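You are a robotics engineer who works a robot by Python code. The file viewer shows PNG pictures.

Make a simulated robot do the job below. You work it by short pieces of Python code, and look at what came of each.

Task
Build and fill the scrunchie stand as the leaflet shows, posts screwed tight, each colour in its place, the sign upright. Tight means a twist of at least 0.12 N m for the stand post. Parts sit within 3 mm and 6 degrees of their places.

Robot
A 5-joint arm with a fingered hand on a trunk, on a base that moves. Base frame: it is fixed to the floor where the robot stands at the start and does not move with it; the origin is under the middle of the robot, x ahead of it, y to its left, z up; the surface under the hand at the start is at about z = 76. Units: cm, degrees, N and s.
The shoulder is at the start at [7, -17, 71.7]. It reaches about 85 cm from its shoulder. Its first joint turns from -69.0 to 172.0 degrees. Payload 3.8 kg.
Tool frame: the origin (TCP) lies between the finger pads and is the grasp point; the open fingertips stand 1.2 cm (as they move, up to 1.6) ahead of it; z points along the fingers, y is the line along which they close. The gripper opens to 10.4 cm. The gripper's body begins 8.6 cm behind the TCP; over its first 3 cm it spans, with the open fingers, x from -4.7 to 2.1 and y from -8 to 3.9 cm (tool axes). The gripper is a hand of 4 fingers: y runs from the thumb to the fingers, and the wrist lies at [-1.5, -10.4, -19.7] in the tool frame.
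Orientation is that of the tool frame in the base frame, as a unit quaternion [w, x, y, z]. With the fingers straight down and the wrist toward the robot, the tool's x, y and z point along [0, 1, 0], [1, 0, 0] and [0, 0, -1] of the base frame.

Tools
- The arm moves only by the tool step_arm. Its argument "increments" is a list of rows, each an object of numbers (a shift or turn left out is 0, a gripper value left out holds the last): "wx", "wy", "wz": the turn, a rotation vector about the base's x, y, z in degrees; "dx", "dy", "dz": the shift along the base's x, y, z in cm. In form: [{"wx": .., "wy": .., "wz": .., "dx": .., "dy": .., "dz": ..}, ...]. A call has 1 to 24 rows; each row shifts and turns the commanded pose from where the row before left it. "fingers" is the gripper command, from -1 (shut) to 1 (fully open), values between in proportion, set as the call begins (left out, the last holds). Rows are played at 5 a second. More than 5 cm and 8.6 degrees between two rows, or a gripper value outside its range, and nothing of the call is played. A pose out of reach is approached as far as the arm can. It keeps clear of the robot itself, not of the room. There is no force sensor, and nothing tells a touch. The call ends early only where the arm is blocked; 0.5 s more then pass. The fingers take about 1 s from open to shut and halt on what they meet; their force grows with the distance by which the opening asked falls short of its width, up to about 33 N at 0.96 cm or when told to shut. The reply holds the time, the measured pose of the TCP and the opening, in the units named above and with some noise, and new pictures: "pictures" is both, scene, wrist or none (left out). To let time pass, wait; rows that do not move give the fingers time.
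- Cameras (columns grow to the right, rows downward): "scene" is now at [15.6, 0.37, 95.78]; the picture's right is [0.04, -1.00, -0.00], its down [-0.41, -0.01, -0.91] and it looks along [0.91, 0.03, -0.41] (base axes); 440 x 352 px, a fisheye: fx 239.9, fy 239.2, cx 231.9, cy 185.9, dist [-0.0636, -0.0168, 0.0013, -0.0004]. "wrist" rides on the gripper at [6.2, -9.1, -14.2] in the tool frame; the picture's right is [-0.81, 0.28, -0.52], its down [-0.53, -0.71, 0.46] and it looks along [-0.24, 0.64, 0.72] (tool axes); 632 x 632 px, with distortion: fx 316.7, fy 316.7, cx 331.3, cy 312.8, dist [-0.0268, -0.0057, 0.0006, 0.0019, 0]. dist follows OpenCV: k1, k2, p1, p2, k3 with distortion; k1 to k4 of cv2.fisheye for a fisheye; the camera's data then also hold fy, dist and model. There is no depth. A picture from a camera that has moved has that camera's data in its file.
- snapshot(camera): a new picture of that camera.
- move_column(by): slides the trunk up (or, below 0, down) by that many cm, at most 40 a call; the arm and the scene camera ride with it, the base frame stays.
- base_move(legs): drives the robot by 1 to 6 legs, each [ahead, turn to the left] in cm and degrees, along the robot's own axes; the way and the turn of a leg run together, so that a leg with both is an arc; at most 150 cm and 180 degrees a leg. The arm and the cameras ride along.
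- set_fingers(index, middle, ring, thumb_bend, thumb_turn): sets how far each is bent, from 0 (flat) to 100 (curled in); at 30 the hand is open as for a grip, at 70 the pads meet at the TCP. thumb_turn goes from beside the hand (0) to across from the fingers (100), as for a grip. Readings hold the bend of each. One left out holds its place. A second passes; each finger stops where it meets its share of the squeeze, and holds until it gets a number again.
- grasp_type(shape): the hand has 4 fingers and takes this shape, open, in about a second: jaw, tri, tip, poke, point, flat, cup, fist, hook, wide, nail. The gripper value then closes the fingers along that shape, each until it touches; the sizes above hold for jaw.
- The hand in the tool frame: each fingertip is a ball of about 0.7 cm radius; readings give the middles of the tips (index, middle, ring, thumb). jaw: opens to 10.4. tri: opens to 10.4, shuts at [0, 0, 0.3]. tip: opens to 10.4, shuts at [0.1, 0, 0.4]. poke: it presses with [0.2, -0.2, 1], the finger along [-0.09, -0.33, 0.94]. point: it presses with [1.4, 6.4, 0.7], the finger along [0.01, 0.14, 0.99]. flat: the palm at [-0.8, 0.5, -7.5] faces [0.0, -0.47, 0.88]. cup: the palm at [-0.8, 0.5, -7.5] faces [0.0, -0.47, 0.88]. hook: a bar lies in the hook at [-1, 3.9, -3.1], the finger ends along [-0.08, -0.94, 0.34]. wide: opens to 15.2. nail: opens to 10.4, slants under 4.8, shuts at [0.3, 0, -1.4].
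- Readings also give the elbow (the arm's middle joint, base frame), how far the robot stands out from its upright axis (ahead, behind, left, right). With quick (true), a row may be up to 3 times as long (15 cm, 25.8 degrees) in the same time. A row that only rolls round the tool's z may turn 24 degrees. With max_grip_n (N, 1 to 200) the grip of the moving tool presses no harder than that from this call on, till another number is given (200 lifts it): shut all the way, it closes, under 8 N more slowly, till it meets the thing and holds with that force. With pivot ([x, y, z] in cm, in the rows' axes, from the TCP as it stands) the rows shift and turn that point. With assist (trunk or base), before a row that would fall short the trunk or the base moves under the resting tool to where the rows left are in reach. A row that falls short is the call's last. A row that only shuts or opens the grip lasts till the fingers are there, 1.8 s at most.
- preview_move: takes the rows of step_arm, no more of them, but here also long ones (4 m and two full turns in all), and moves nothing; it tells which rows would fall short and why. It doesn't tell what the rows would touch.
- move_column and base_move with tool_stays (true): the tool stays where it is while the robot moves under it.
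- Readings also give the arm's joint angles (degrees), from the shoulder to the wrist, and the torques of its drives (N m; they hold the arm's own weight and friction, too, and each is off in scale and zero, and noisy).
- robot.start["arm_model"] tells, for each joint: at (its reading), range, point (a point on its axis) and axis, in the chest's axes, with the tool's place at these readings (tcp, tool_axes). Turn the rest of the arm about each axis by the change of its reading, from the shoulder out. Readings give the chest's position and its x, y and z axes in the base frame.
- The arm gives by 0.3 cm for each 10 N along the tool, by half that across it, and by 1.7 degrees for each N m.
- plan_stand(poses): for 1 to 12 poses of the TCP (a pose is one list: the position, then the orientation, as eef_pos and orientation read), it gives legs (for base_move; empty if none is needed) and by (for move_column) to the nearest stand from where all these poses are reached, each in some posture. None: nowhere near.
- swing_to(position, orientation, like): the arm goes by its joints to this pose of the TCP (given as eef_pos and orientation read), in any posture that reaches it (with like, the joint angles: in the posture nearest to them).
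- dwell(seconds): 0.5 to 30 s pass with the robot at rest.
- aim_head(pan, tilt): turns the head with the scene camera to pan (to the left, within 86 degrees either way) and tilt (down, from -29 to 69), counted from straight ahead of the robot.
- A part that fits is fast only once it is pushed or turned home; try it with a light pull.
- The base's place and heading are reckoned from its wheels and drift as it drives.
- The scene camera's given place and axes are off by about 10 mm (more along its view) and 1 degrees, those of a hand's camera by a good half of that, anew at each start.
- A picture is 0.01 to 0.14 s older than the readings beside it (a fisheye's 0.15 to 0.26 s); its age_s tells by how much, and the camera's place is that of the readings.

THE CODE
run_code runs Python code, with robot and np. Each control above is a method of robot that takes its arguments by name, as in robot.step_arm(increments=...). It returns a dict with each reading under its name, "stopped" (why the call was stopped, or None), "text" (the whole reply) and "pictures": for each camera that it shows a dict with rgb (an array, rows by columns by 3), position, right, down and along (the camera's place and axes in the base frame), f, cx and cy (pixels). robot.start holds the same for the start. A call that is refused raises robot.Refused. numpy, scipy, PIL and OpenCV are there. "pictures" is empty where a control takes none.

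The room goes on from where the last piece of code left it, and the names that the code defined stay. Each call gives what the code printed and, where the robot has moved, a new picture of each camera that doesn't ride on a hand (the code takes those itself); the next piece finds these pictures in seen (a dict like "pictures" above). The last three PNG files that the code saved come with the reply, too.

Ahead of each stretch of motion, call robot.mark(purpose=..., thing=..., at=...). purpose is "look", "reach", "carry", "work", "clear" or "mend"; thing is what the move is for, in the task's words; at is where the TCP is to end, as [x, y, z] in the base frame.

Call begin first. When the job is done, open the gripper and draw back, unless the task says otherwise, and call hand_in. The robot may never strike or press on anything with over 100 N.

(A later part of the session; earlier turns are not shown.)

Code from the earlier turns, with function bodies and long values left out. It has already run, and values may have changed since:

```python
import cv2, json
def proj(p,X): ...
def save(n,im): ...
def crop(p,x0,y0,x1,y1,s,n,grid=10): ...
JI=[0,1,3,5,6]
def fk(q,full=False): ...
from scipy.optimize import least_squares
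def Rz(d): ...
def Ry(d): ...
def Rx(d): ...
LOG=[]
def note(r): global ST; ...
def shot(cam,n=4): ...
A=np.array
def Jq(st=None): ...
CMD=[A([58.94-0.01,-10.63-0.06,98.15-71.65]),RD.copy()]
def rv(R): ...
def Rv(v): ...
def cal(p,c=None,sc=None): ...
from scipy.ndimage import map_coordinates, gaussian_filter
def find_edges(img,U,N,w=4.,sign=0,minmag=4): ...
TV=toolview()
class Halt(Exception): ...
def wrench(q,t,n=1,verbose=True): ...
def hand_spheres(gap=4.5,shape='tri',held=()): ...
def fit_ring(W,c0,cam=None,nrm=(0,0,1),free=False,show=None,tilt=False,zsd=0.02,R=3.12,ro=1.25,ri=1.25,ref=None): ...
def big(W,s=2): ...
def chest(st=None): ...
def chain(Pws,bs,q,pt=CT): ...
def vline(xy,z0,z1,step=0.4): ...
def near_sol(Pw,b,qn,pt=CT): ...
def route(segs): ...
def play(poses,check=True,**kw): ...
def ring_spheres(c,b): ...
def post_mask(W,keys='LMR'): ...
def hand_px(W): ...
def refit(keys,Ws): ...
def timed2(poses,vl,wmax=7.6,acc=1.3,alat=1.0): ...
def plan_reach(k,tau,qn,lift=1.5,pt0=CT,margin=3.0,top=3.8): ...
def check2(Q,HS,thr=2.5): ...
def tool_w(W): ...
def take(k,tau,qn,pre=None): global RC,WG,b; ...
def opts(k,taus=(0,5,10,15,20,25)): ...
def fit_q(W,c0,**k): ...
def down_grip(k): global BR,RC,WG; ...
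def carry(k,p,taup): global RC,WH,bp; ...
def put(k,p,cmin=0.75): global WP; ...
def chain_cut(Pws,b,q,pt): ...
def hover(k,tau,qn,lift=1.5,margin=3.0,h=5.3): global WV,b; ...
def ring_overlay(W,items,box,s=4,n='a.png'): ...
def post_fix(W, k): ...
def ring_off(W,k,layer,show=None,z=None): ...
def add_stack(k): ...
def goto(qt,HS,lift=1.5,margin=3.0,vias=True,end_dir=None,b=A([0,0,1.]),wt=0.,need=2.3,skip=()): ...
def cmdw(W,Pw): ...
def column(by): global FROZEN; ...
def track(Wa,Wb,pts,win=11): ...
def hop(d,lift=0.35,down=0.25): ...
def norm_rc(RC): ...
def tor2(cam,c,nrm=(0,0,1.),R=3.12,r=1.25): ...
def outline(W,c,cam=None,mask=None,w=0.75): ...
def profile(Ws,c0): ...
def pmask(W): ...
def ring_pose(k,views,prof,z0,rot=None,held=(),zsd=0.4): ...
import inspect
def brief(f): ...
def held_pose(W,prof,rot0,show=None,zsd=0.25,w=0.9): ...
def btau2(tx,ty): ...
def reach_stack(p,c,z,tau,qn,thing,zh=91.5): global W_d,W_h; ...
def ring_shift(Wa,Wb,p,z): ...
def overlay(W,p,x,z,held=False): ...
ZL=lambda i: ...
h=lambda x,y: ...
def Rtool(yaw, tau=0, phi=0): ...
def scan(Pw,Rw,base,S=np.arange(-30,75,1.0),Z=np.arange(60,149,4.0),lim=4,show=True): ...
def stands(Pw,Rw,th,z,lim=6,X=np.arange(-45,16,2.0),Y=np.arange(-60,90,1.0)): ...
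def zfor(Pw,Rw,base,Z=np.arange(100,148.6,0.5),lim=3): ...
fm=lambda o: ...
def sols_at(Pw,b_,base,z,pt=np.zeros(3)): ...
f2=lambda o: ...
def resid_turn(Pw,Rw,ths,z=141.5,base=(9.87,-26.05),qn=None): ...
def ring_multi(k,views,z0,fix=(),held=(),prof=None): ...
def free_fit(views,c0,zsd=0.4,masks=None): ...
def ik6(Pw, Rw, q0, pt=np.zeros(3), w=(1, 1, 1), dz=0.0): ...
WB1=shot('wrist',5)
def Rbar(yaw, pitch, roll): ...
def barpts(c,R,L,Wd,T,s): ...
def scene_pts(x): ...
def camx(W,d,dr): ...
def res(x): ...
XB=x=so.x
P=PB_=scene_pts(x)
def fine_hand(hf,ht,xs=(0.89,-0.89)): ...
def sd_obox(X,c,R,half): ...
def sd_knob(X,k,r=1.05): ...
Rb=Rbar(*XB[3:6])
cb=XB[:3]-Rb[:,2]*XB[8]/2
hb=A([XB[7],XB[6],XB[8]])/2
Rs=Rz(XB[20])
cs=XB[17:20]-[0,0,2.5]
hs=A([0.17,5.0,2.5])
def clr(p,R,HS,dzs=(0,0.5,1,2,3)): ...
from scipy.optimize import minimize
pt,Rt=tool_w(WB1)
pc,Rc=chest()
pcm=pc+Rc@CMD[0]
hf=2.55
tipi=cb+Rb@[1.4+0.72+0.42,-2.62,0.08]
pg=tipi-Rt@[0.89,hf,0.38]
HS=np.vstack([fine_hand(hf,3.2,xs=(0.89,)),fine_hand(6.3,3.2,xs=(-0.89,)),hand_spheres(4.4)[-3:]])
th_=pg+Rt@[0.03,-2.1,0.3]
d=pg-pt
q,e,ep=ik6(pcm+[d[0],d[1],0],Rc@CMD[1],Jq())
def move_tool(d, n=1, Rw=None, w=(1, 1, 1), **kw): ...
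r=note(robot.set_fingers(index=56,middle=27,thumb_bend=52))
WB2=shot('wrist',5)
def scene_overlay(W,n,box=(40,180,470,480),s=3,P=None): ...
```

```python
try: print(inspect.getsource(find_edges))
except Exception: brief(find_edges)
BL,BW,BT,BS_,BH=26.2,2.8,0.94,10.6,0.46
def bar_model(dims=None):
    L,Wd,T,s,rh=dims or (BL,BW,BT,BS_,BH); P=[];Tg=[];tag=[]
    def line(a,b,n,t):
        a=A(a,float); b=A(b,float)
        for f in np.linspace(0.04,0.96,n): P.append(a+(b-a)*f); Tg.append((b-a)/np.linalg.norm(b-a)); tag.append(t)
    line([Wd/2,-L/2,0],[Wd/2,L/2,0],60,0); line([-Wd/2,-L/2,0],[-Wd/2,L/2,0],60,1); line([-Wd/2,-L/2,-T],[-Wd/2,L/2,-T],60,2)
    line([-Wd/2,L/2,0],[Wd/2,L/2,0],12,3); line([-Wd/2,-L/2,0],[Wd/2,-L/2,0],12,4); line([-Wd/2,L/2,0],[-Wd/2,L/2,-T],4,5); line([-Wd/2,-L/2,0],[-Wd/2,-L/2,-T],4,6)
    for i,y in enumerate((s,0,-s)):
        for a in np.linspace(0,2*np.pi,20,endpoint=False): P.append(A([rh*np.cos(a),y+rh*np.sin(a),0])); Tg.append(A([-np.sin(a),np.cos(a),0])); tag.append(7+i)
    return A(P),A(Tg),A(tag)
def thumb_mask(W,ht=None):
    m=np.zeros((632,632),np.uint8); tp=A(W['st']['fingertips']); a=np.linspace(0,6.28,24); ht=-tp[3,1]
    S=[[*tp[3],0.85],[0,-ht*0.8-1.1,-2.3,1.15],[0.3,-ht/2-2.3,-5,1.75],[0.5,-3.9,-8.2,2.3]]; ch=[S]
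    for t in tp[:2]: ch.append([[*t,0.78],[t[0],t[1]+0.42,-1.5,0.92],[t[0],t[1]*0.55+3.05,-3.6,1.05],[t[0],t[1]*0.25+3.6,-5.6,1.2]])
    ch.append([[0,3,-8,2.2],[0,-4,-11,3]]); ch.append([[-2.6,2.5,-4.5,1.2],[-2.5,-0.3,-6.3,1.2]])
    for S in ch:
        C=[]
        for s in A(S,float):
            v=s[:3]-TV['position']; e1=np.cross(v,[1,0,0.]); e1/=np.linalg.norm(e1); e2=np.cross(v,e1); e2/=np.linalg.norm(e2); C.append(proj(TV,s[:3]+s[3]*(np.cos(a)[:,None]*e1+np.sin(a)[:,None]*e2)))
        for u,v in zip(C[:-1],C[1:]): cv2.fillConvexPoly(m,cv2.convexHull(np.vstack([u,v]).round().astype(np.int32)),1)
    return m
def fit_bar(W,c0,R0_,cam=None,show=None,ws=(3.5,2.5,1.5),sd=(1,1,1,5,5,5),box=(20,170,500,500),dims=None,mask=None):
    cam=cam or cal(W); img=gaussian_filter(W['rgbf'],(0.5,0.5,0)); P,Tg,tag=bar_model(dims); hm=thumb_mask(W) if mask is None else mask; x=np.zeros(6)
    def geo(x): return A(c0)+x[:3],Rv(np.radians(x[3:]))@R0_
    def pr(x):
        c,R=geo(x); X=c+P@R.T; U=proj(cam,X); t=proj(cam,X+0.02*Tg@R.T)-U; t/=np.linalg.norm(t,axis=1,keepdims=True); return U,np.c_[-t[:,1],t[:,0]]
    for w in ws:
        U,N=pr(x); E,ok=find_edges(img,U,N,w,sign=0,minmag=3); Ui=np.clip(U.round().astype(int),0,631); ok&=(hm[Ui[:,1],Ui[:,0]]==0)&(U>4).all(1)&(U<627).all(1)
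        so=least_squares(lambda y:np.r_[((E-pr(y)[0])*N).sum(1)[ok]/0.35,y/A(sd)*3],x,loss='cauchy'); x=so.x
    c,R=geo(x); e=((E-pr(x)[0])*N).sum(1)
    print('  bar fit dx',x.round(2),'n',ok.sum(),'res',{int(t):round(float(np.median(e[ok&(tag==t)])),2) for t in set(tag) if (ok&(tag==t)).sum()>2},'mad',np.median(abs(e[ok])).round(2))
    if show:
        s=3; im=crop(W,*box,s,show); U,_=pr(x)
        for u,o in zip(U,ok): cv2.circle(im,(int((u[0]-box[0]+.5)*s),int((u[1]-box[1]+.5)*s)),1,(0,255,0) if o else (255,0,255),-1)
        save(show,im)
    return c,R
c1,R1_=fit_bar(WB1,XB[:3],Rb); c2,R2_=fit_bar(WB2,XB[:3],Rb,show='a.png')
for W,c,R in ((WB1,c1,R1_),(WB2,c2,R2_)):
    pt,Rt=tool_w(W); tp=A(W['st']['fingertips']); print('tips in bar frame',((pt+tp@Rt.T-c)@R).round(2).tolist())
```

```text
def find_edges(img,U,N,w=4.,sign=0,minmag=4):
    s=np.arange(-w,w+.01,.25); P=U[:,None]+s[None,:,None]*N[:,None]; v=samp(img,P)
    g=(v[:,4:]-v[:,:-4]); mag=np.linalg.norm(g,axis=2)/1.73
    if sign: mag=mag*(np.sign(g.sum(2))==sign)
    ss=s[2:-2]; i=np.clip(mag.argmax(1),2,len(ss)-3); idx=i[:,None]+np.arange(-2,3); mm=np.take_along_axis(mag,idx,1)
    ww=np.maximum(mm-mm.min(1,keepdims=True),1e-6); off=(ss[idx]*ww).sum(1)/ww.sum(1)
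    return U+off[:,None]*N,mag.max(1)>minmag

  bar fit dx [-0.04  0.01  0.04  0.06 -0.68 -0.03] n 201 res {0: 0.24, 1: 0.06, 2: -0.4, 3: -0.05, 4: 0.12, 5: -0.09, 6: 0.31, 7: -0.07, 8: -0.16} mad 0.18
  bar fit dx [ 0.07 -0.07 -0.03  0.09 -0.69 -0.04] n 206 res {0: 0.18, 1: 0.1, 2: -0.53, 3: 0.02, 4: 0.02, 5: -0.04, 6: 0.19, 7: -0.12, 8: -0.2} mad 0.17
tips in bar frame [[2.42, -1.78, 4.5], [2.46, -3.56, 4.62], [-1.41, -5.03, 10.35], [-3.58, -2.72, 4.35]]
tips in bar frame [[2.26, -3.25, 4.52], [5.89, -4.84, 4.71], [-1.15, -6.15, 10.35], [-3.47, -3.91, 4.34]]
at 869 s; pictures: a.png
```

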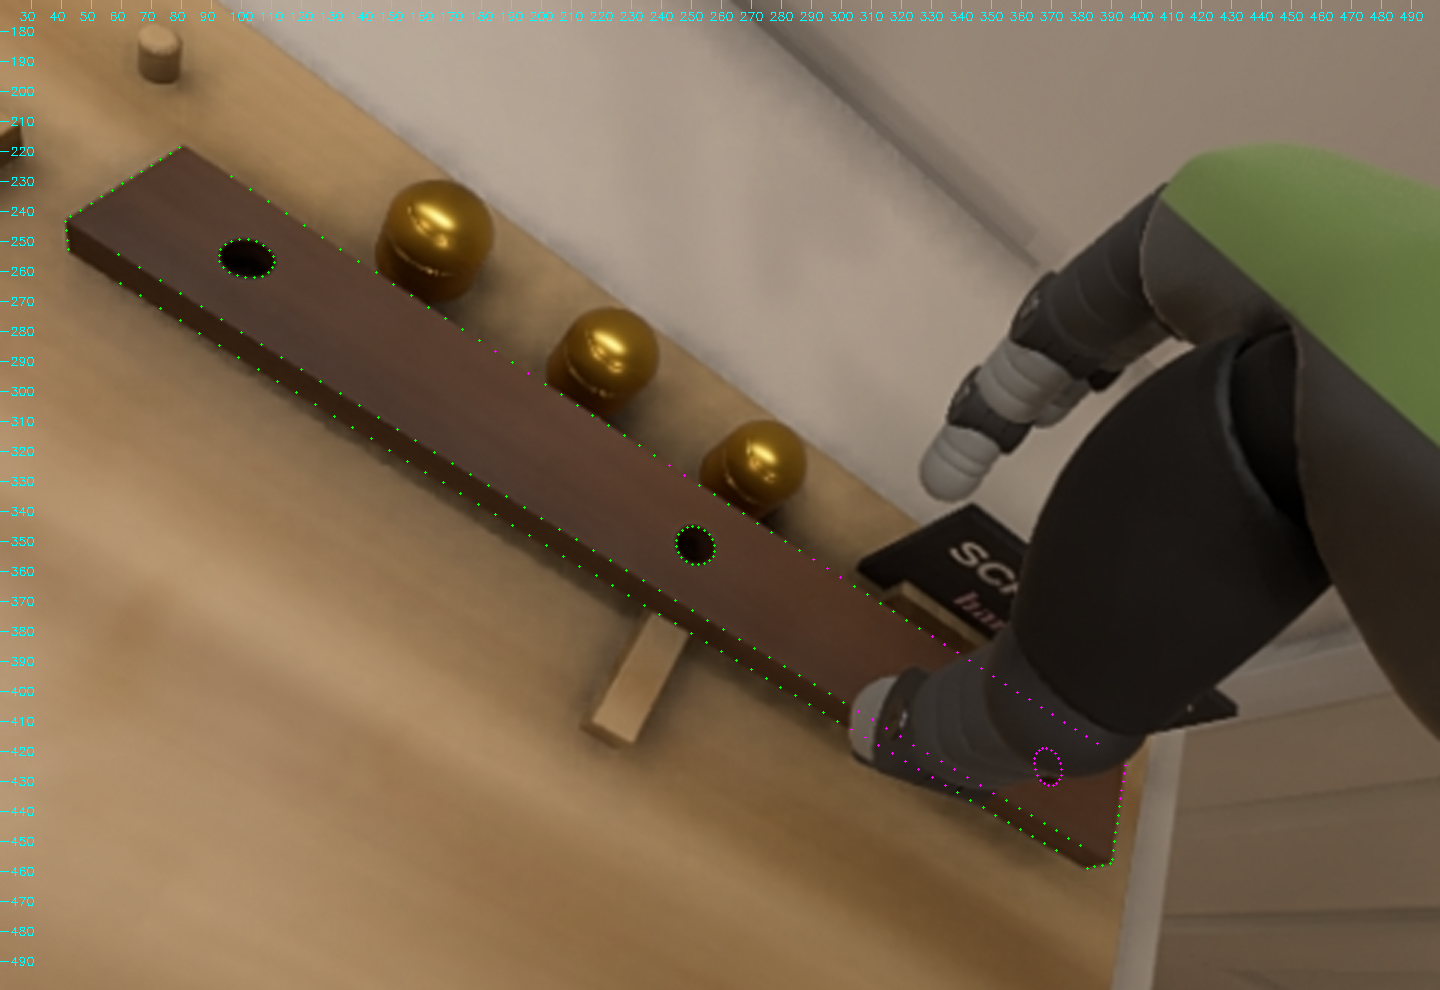

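```python
pt,Rt=tool_w(WB2); pt=pt-(c2-XB[:3]); tp=A(WB2['st']['fingertips'])
HS=np.vstack([fine_hand(tp[0,1],3.2,xs=(tp[0,0],)),fine_hand(tp[1,1],3.2,xs=(tp[1,0],)),hand_spheres(4.4)[-3:]]); cl=clr(pt-[0,0,4.92],Rt,HS); print(cl.round(2))
if cl.min()<0.25: raise Halt('tight')
T0=A(LOG[-1]['joint torques'])[JI]
r=column(-4.92); WB3=shot('wrist',5); print(r['eef_pos'],r['chest position'],r['fingertips'],A(r['joint torques'])[JI]-T0)
c3,R3_=fit_bar(WB3,XB[:3],Rb,show='a.png'); pt,Rt=tool_w(WB3); tp=A(r['fingertips']); print('tips in bar frame',((pt+tp@Rt.T-c3)@R3_).round(2).tolist())
```

```text
[0.69 0.8  0.4  1.82]
[80.24, -28.92, 78.94] [9.92, -26.17, 136.61] [[0.56, 2.54, 0.36], [-1.09, 6.39, 0.45], [-2.57, -0.66, -5.47], [-0.03, -3.2, 0.33]] [ 0.24 -0.24 -0.03  0.13 -0.09]
  bar fit dx [-0.01  0.08 -0.    0.1  -0.85  0.02] n 185 res {0: 0.15, 1: 0.06, 2: -0.64, 3: -0.02, 4: -0.12, 5: 0.14, 6: -0.12, 7: -0.13, 8: -0.09} mad 0.17
tips in bar frame [[2.56, -2.85, -0.33], [6.43, -4.45, -0.18], [-0.84, -5.75, 5.51], [-3.17, -3.51, -0.51]]
at 870 s; pictures: scene, a.png
```

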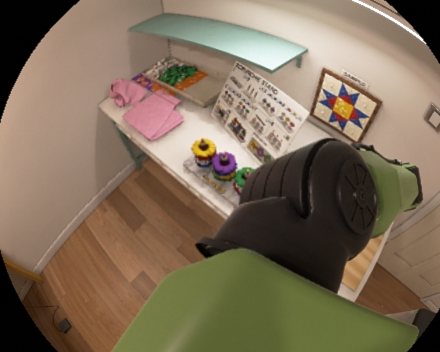

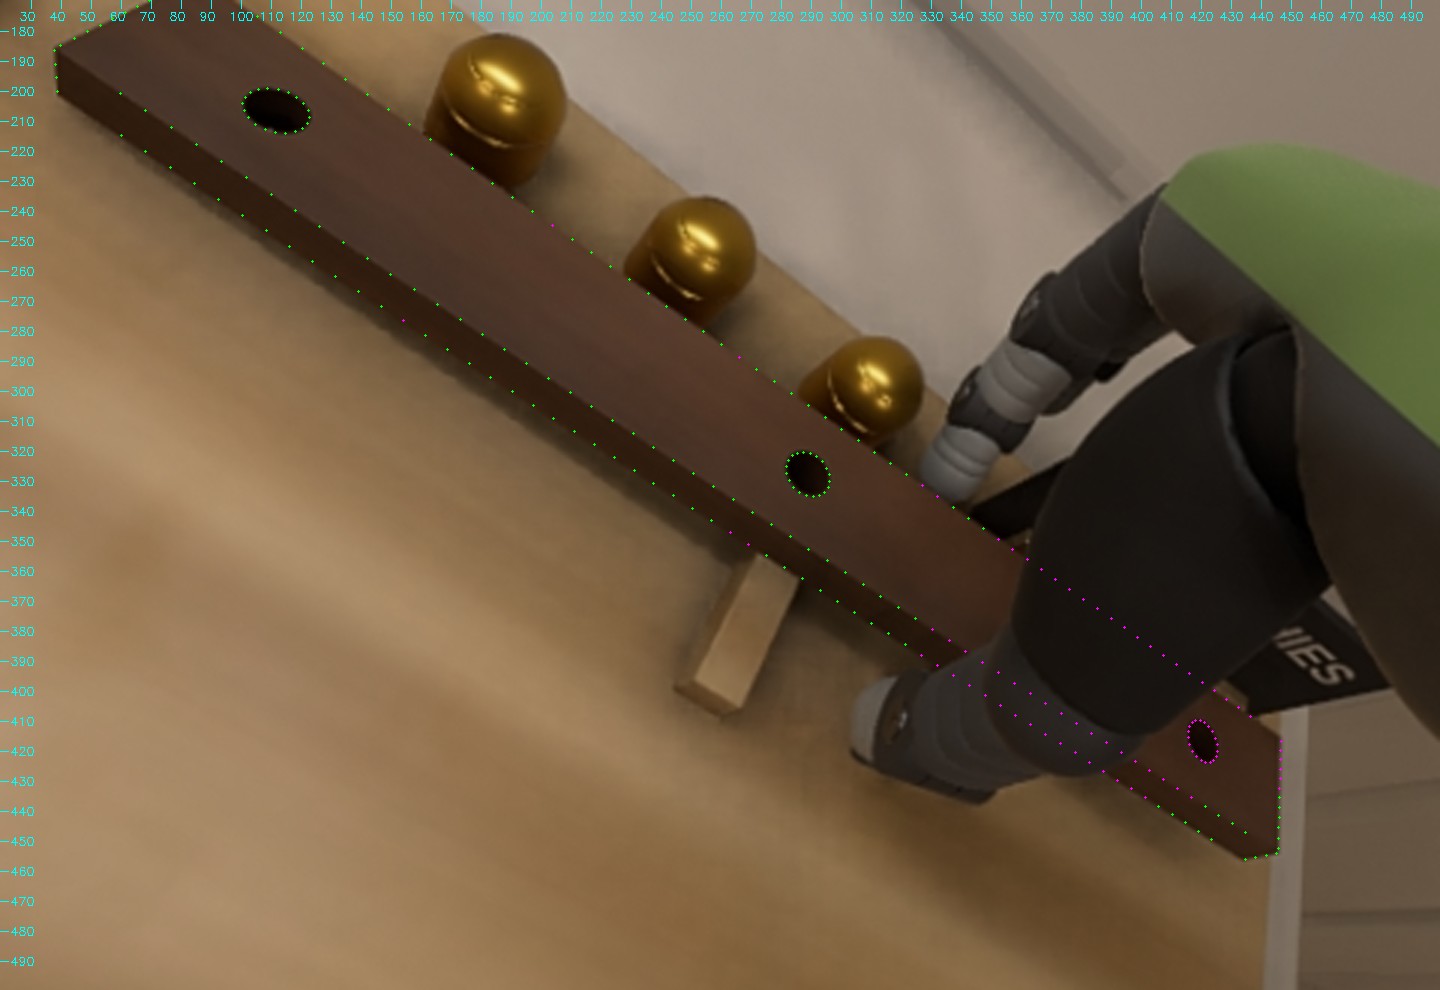

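```python
BT=1.0
r=note(robot.set_fingers(index=72,thumb_bend=72)); print(r['bend'],r['fingertips'],r['finger_gap']); WB4=shot('wrist',5)
c4,R4_=fit_bar(WB4,c3,R3_,show='a.png',ws=(6,3.5,2,1.5)); pt,Rt=tool_w(WB4); tp=A(r['fingertips']); print('tips in bar frame',((pt+tp@Rt.T-c4)@R4_).round(2).tolist())
```

```text
[52.0, 27.0, 95.0, 73.0, 100.0] [[0.89, 2.7, 0.57], [-1.09, 6.39, 0.45], [-2.57, -0.66, -5.47], [0.12, -0.89, 0.44]] 2.25
  bar fit dx [-0.14 -0.08  0.04  0.76  3.02  1.35] n 104 res {0: 0.01, 1: 0.89, 2: -0.26, 3: 0.6, 4: 0.07, 5: 0.08, 7: -0.17, 8: 0.19} mad 0.5
tips in bar frame [[2.74, -2.59, -0.41], [6.37, -4.6, 0.17], [-1.21, -5.62, 5.51], [-0.86, -3.31, -0.56]]
at 871 s; pictures: scene, a.png
```

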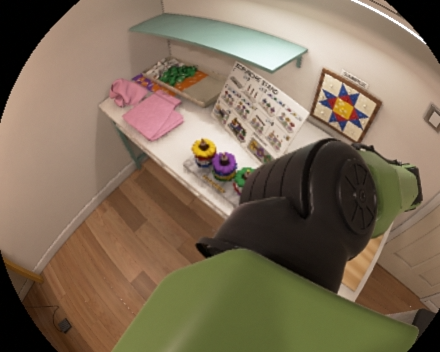

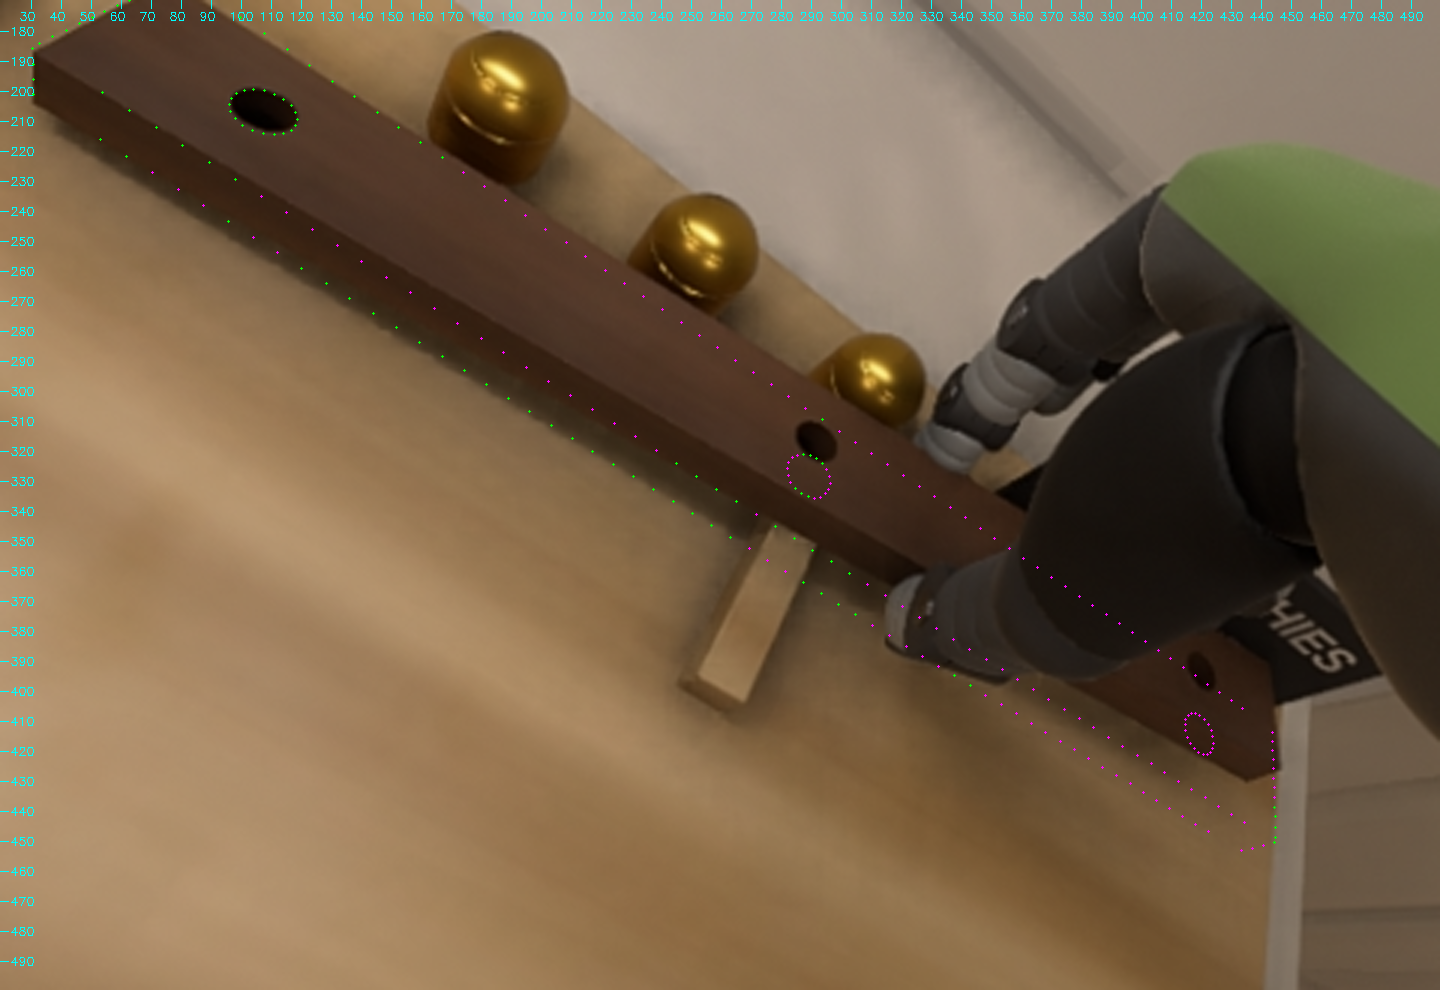

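```python
def bar_pnp(W,o,c0,R0_,cam=None):
    cam=cam or cal(W)
    def res(x):
        P=barpts(c0+x[:3],Rv(np.radians(x[3:]))@R0_,BL,BW,BT,BS_); return (proj(cam,A([P[k] for k in o]))-A(list(o.values()))).ravel()
    so=least_squares(res,np.zeros(6),loss='soft_l1'); x=so.x; print('pnp',x.round(2),np.abs(so.fun).max().round(1)); return c0+x[:3],Rv(np.radians(x[3:]))@R0_
c4,R4_=bar_pnp(WB4,{'h1':(107.5,206),'h2':(291.5,316.5),'h3':(420,393),'lft':(30.5,187),'lfb':(30.5,203),'rft':(446.3,425.5),'rfb':(435,430),'rbt':(442,392)},c3,R3_)
c4,R4_=fit_bar(WB4,c4,R4_,show='a.png',ws=(2.5,2,1.5)); pt,Rt=tool_w(WB4); tp=A(r['fingertips']); print('tips in bar frame',((pt+tp@Rt.T-c4)@R4_).round(2).tolist())
def ypr(R): return np.round([np.degrees(np.arctan2(-R[0,1],R[1,1])),np.degrees(np.arcsin(R[2,1])),np.degrees(np.arctan2(-R[2,0],R[2,2]))],1)
print(ypr(R3_),ypr(R4_),c4.round(2)); print({k:v.round(2).tolist() for k,v in barpts(c4,R4_,BL,BW,BT,BS_).items()})
print(track(WB3,WB4,A([[188,200],[254,250],[312,298],[255,400],[462,395],[452,385]]),13))
print(A(r['joint torques'])[JI]-T0, wrench(Jq(),A(r['joint torques'])[JI]))
save('b.png',np.hstack([crop(W,290,270,490,450,4,'c.png') for W in (WB3,WB4)]))
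```

```text
pnp [ 0.67  0.15 -0.06 -0.25  6.02  4.69] 1.1
  bar fit dx [-0.   -0.03  0.01  0.33 -1.15  0.19] n 144 res {0: 0.06, 1: -0.04, 2: -0.14, 3: -0.07, 5: 0.12, 7: -0.11, 8: -0.1} mad 0.13
tips in bar frame [[1.75, -2.82, -0.39], [5.23, -5.06, 0.26], [-2.56, -5.67, 5.35], [-1.88, -3.3, -0.66]]
[ 5.  -3.8  3. ] [10.2 -3.1  7.8] [ 80.71 -25.4   78.74]
{'h1': [78.82, -14.98, 78.16], 'h2': [80.71, -25.4, 78.74], 'h3': [82.59, -35.81, 79.31], 'lbt': [79.75, -12.29, 77.83], 'lft': [77.01, -12.76, 78.21], 'lfb': [76.89, -12.84, 77.23], 'rbt': [84.4, -38.03, 79.26], 'rft': [81.66, -38.51, 79.64], 'rfb': [81.54, -38.58, 78.65]}
[[  0.9  -0.9]
 [  0.8  -1. ]
 [  0.6  -1.2]
 [  1.4  -1.5]
 [  0.6  -4.6]
 [ -5.2 -10.2]]
[-0.72  0.7  -0.22 -0.25 -0.03] (array([-0.51738737, -1.09881445, -4.78376567, -0.02272113, -0.03756768,
       -0.02167161]), array([0.37534625, 1.39338086, 2.04716161, 0.0792195 , 0.07782165,
       0.07025222]))
at 871 s; pictures: a.png, c.png, b.png
```

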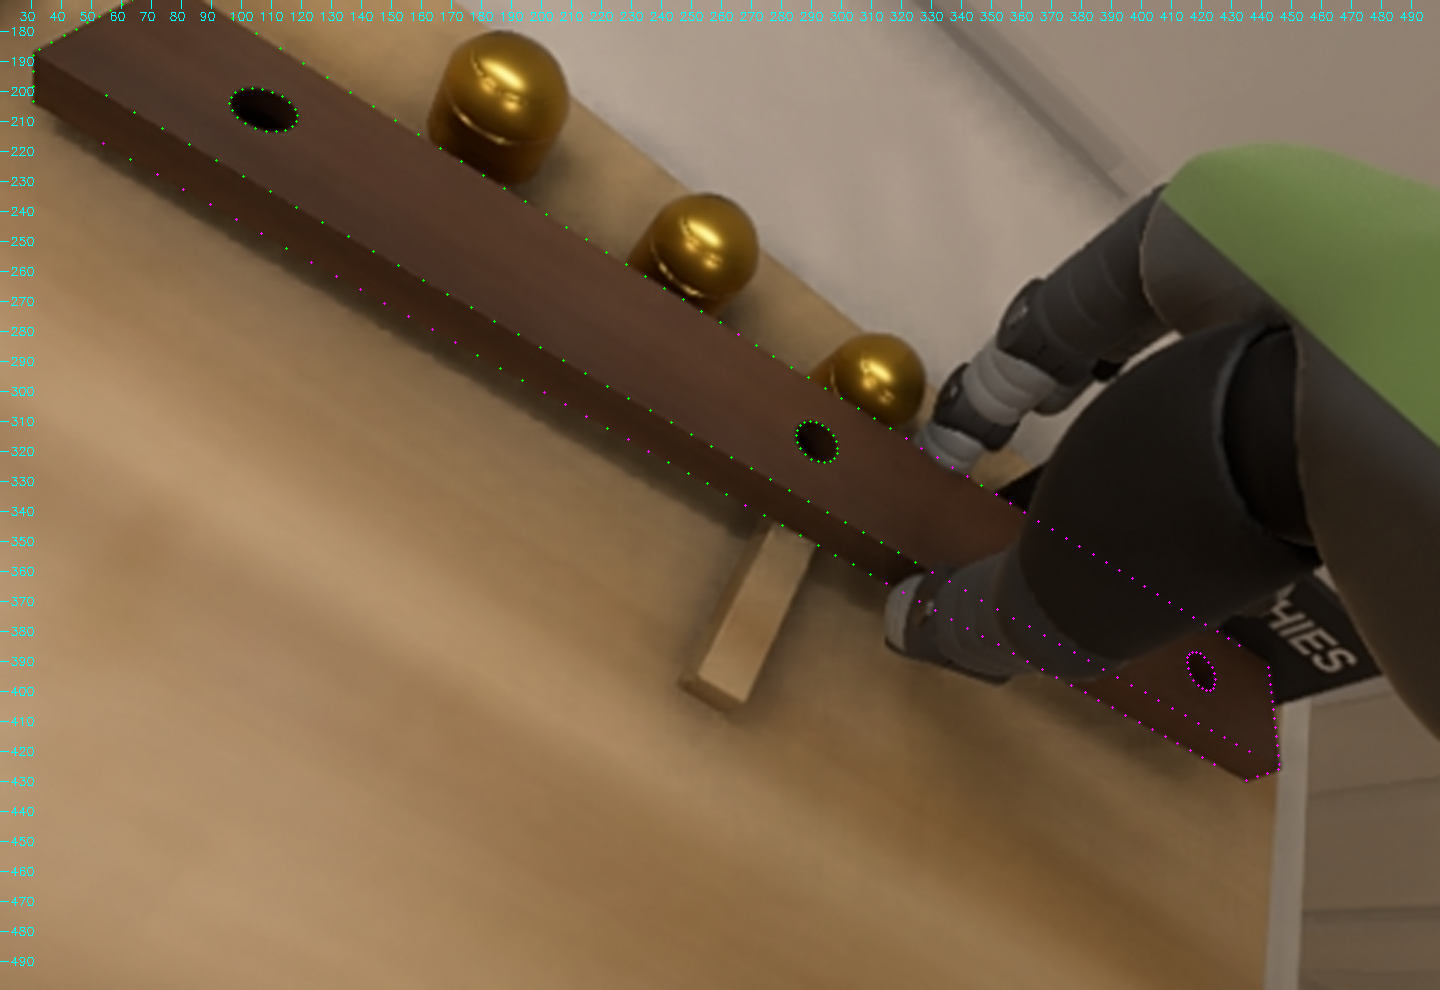

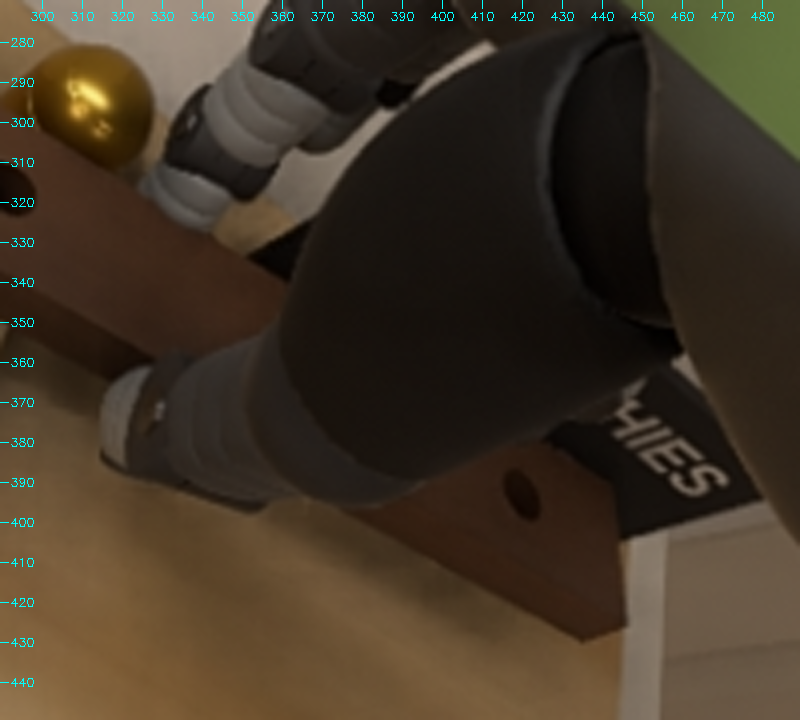

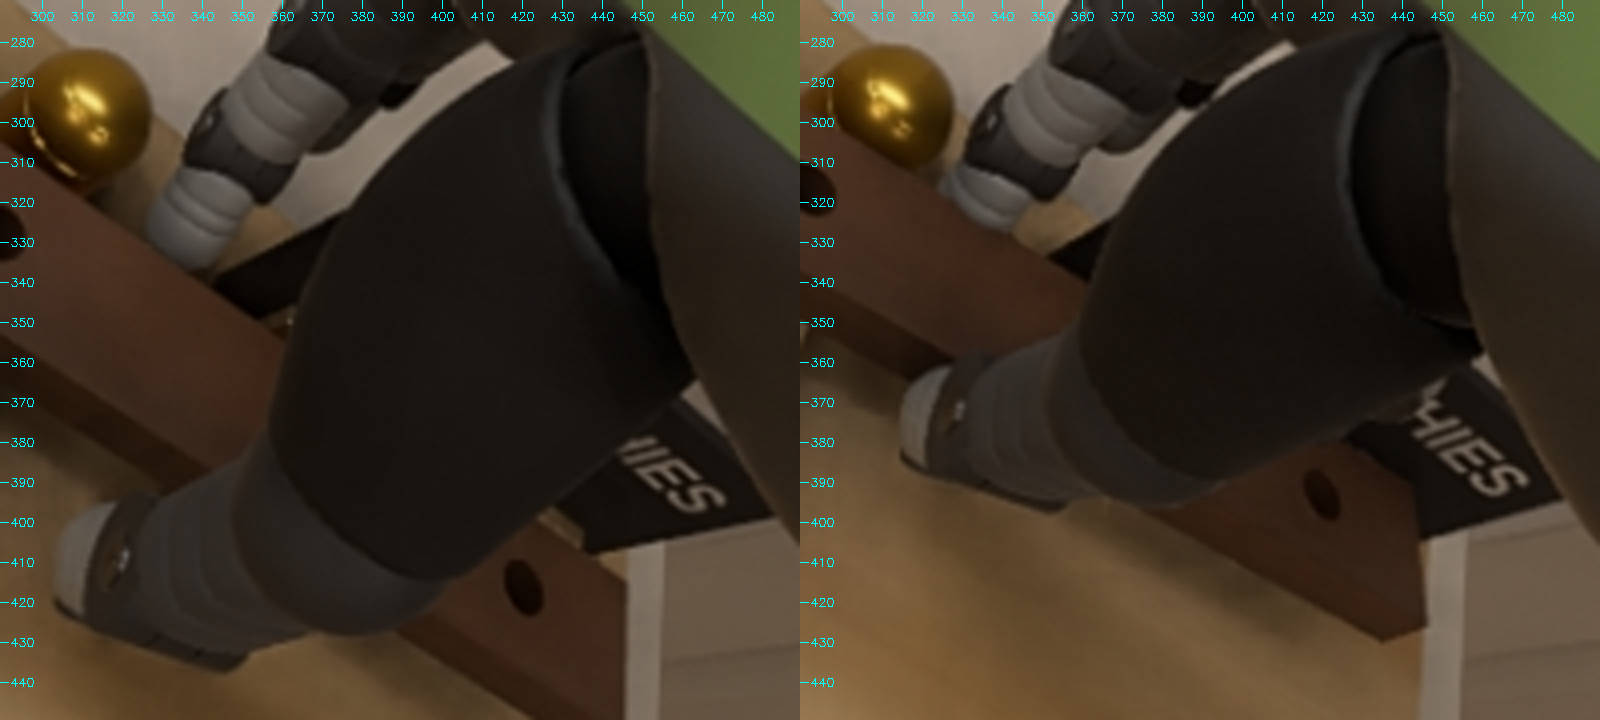

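```python
robot.mark(purpose="carry",thing="top bar",at=[45.0,18.0,89.3])
def in_hand(W,c,R):
    pt,Rt=tool_w(W); return Rt.T@(c-pt),Rt.T@R
def from_hand(W,ch,Rh):
    pt,Rt=tool_w(W); return pt+Rt@ch,Rt@Rh
BC,BR=in_hand(WB4,c4,R4_)
r=move_tool([-0.7,0,0.9],2); WB5=shot('wrist',5); print(r['bend'],r['fingertips'])
c,R=from_hand(WB5,BC,BR); c5,R5_=fit_bar(WB5,c,R,show='a.png',ws=(7,4,2.5,1.5)); print(ypr(R5_),c5.round(2)); pt,Rt=tool_w(WB5); tp=A(r['fingertips']); print('tips in bar frame',((pt+tp@Rt.T-c5)@R5_).round(2).tolist())
```

```text
q [-61.  45.  44.  -6. 133.] e [-0.6  0.6 -0.4]
[51.0, 27.0, 95.0, 76.0, 100.0] [[0.91, 2.98, 0.65], [-1.09, 6.39, 0.45], [-2.57, -0.66, -5.47], [-0.09, -0.64, 0.42]]
  bar fit dx [ 0.14 -0.14 -0.32  2.76  0.38  2.87] n 70 res {0: -0.36, 1: 0.5, 2: 0.16, 7: 0.26, 8: 0.08} mad 0.32
[12.4 -0.9  8.3] [ 80.37 -25.64  79.22]
tips in bar frame [[1.72, -2.78, -0.03], [4.78, -5.17, 0.75], [-3.0, -5.13, 5.89], [-2.01, -3.29, -0.14]]
at 873 s; pictures: scene, a.png
```

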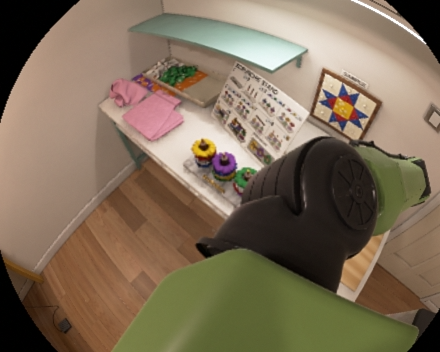

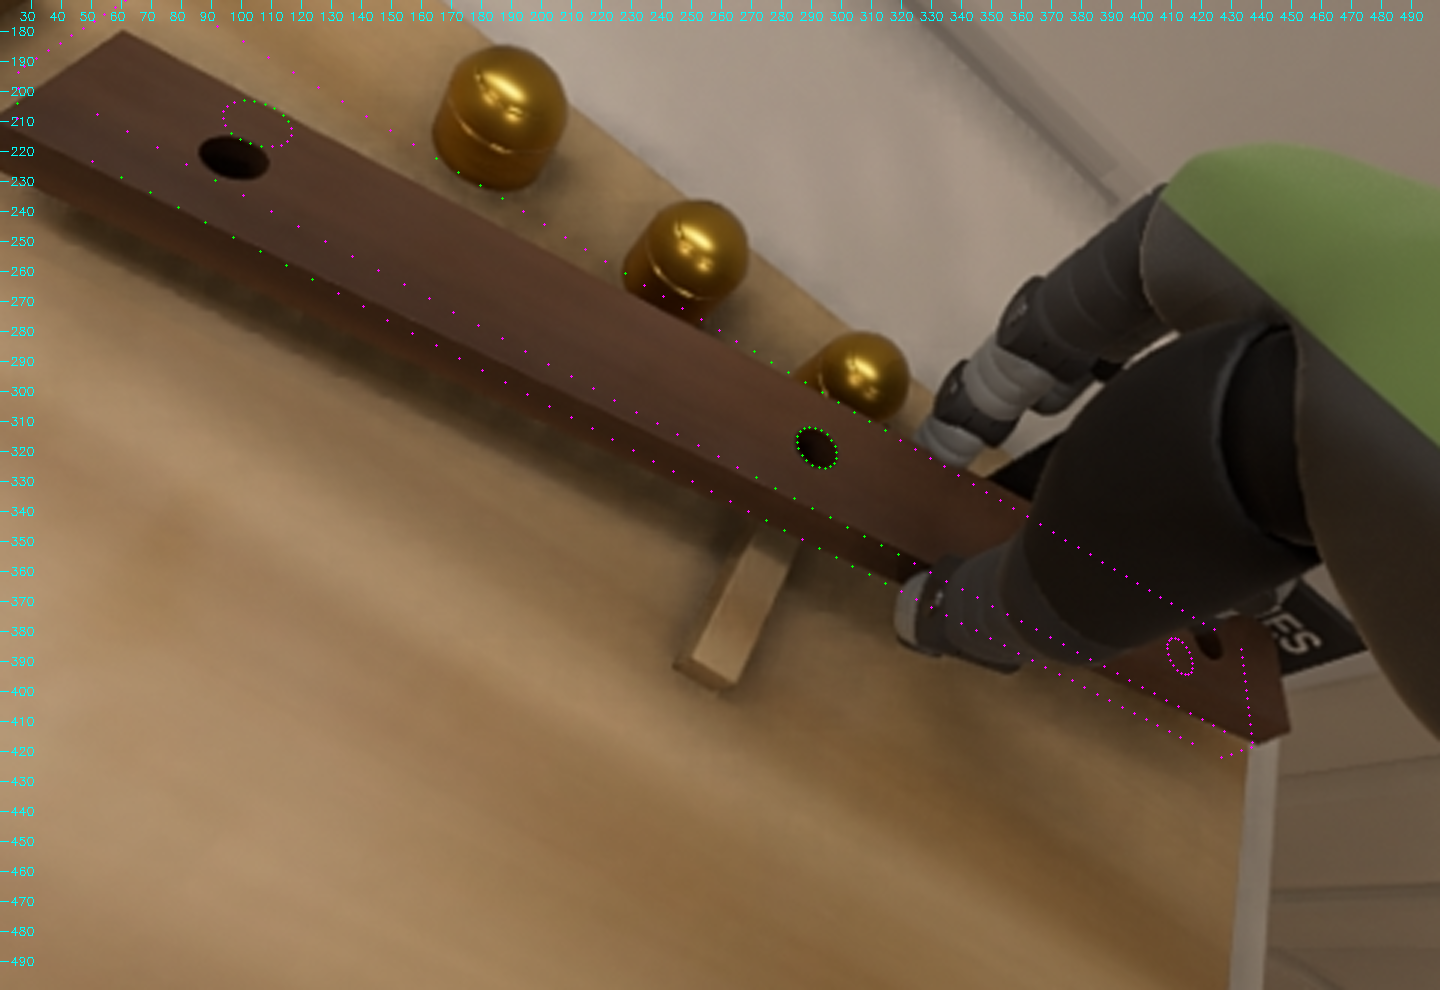

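```python
c5,R5_=bar_pnp(WB5,{'h1':(97.5,222),'h2':(291.5,318.5),'h3':(422.5,382.5),'lbt':(60.5,179.5),'rft':(449.8,412.5),'rfb':(438.5,417.8),'rbt':(442.5,379)},c4,R4_)
c5,R5_=fit_bar(WB5,c5,R5_,show='a.png',ws=(2.5,2,1.5)); print(ypr(R5_),c5.round(2)); print('tips in bar frame',((pt+tp@Rt.T-c5)@R5_).round(2).tolist()); print({k:v.round(2).tolist() for k,v in barpts(c5,R5_,BL,BW,BT,BS_).items()})
W=shot('wrist',3); print(track(WB5,W,A([[97.5,222],[291.5,318.5],[445,410]]),15)); print(pt.round(2))
scene_overlay(WB5,'b.png',box=(280,270,500,440),s=6,P={k:PB_[k] for k in ('k3','slb','srb','srf','sbl','rl','rr')})
```

```text
pnp [-0.5  -0.17  0.7  -2.23  2.83  3.49] 0.6
  bar fit dx [-0.02 -0.02 -0.    0.51 -1.67  0.2 ] n 143 res {0: 0.02, 1: -0.03, 2: 0.01, 3: 0.01, 5: 0.26, 7: -0.07, 8: -0.1} mad 0.13
[14.  -4.6  9.3] [ 80.19 -25.59  79.43]
tips in bar frame [[1.87, -2.89, -0.38], [4.88, -5.38, 0.28], [-2.99, -5.55, 5.29], [-1.86, -3.31, -0.59]]
{'h1': [77.64, -15.34, 78.58], 'h2': [80.19, -25.59, 79.43], 'h3': [82.75, -35.84, 80.29], 'lbt': [78.38, -12.6, 78.15], 'lft': [75.69, -13.23, 78.6], 'lfb': [75.55, -13.35, 77.62], 'rbt': [84.7, -37.94, 80.26], 'rft': [82.01, -38.57, 80.71], 'rfb': [81.87, -38.69, 79.73]}
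[[ 0.  0.]
 [-0. -0.]
 [ 0.  0.]]
[ 79.75 -29.08  79.81]
at 873 s; pictures: a.png, b.png
```

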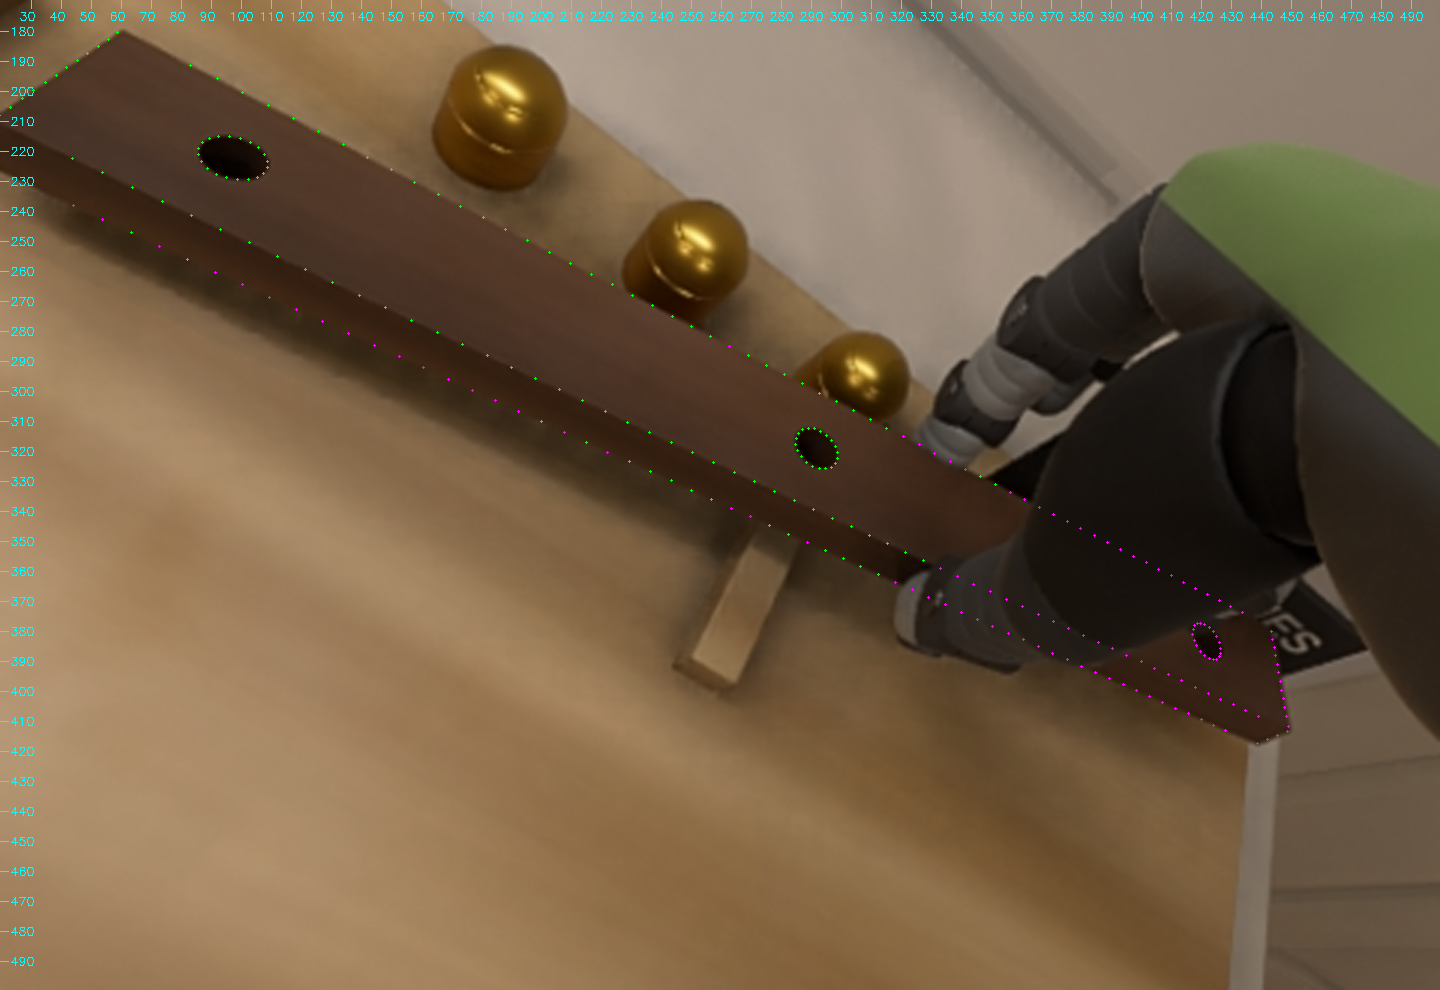

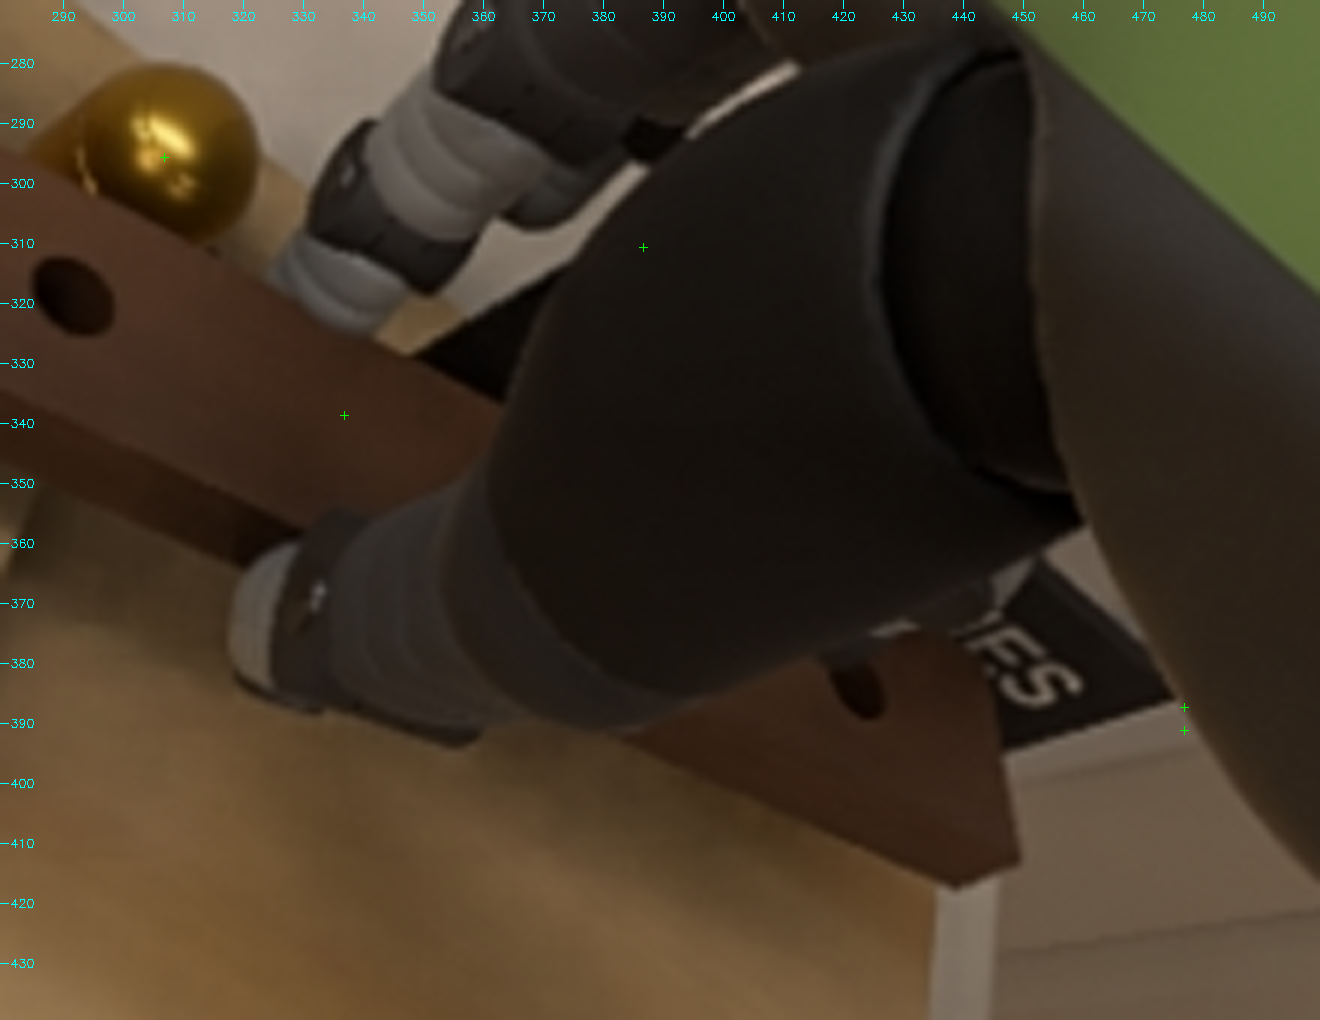

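```python
pc,Rc=chest(); p0=pc+Rc@CMD[0]; R0_=Rc@CMD[1]; BC,BR=in_hand(WB5,c5,R5_)
for d in ([-1.5,0,0],[-1.5,1,0.3],[-2,0,0.5],[-2,2,0.5],[-1,0,1],[-2.5,0,1.5]):
    for w in ((1,1,1),(1,1,0.1)):
        q,e,ep=ik6(p0+A(d,float),R0_,Jq(),w=w); p,R=fk(q); Rw=Rc@R; c=pc+Rc@p+Rw@BC; P=barpts(c,Rw@BR,BL,BW,BT,BS_); print(d,w,q.round(0),e.round(1),'rbt',P['rbt'].round(1),'lbb',(P['lbt']+P['lfb']-P['lft']).round(1))
```

```text
[-1.5, 0, 0] (1, 1, 1) [-64.  46.  47.  -4. 135.] [1.1 3.2 0.6] rbt [ 83.2 -37.8  79.7] lbb [ 76.3 -12.6  77.5]
[-1.5, 0, 0] (1, 1, 0.1) [-64.  46.  47.  -4. 133.] [0.2 3.3 2. ] rbt [ 83.5 -37.7  79.8] lbb [ 75.9 -12.7  77.2]
[-1.5, 1, 0.3] (1, 1, 1) [-64.  46.  46.   1. 135.] [3.1 5.5 1.7] rbt [ 83.4 -36.7  79.5] lbb [ 75.9 -11.6  78.4]
[-1.5, 1, 0.3] (1, 1, 0.1) [-64.  47.  46.   1. 130.] [0.3 5.6 6.5] rbt [ 84.1 -36.3  79.8] lbb [ 74.5 -12.   77.7]
[-2, 0, 0.5] (1, 1, 1) [-64.  46.  43.   7. 135.] [4.4 8.2 2.3] rbt [ 83.  -37.7  79.2] lbb [ 75.2 -12.6  79.1]
[-2, 0, 0.5] (1, 1, 0.1) [-64.  46.  43.   7. 127.] [0.5 8.3 9.4] rbt [ 84.  -36.9  79.7] lbb [ 73.1 -13.2  78.1]
[-2, 2, 0.5] (1, 1, 1) [-64.  47.  44.   7. 136.] [5.5 8.6 3. ] rbt [ 83.1 -35.6  79. ] lbb [ 75.  -10.6  79.4]
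[-2, 2, 0.5] (1, 1, 0.1) [-64.  47.  63. -37. 142.] [ -2.8 -11.9  -9.6] rbt [ 80.9 -36.5  81.9] lbb [ 79.5 -10.8  76.8]
[-1, 0, 1] (1, 1, 1) [-64.  46.  42.   6. 135.] [3.8 6.7 2. ] rbt [ 83.9 -37.7  79.9] lbb [ 76.3 -12.6  79.4]
[-1, 0, 1] (1, 1, 0.1) [-64.  46.  42.   6. 129.] [0.4 6.9 7.9] rbt [ 84.8 -37.1  80.4] lbb [ 74.6 -13.   78.5]
[-2.5, 0, 1.5] (1, 1, 1) [-64.  46.  38.  18. 135.] [ 7.6 13.   3.9] rbt [ 82.6 -37.4  79.3] lbb [ 74.2 -12.7  81.2]
[-2.5, 0, 1.5] (1, 1, 0.1) [-64.  45.  67. -49. 145.] [ -4.9 -18.3 -15. ] rbt [ 79.2 -38.7  83.5] lbb [ 80.9 -13.2  77.5]
at 873 s; pictures: none, as the robot has not moved
```

```python
r=column(4.0); WB6=shot('wrist',5); print(r['bend'],r['fingertips'],r['eef_pos']); crop(WB6,0,150,520,480,2.7,'a.png') if False else crop(WB6,0,150,500,480,3,'a.png')
```

```text
[51.0, 27.0, 95.0, 76.0, 100.0] [[0.91, 2.98, 0.65], [-1.09, 6.39, 0.45], [-2.57, -0.66, -5.47], [-0.25, -0.61, 0.28]] [79.69, -29.09, 83.74]
at 874 s; pictures: scene, a.png
```

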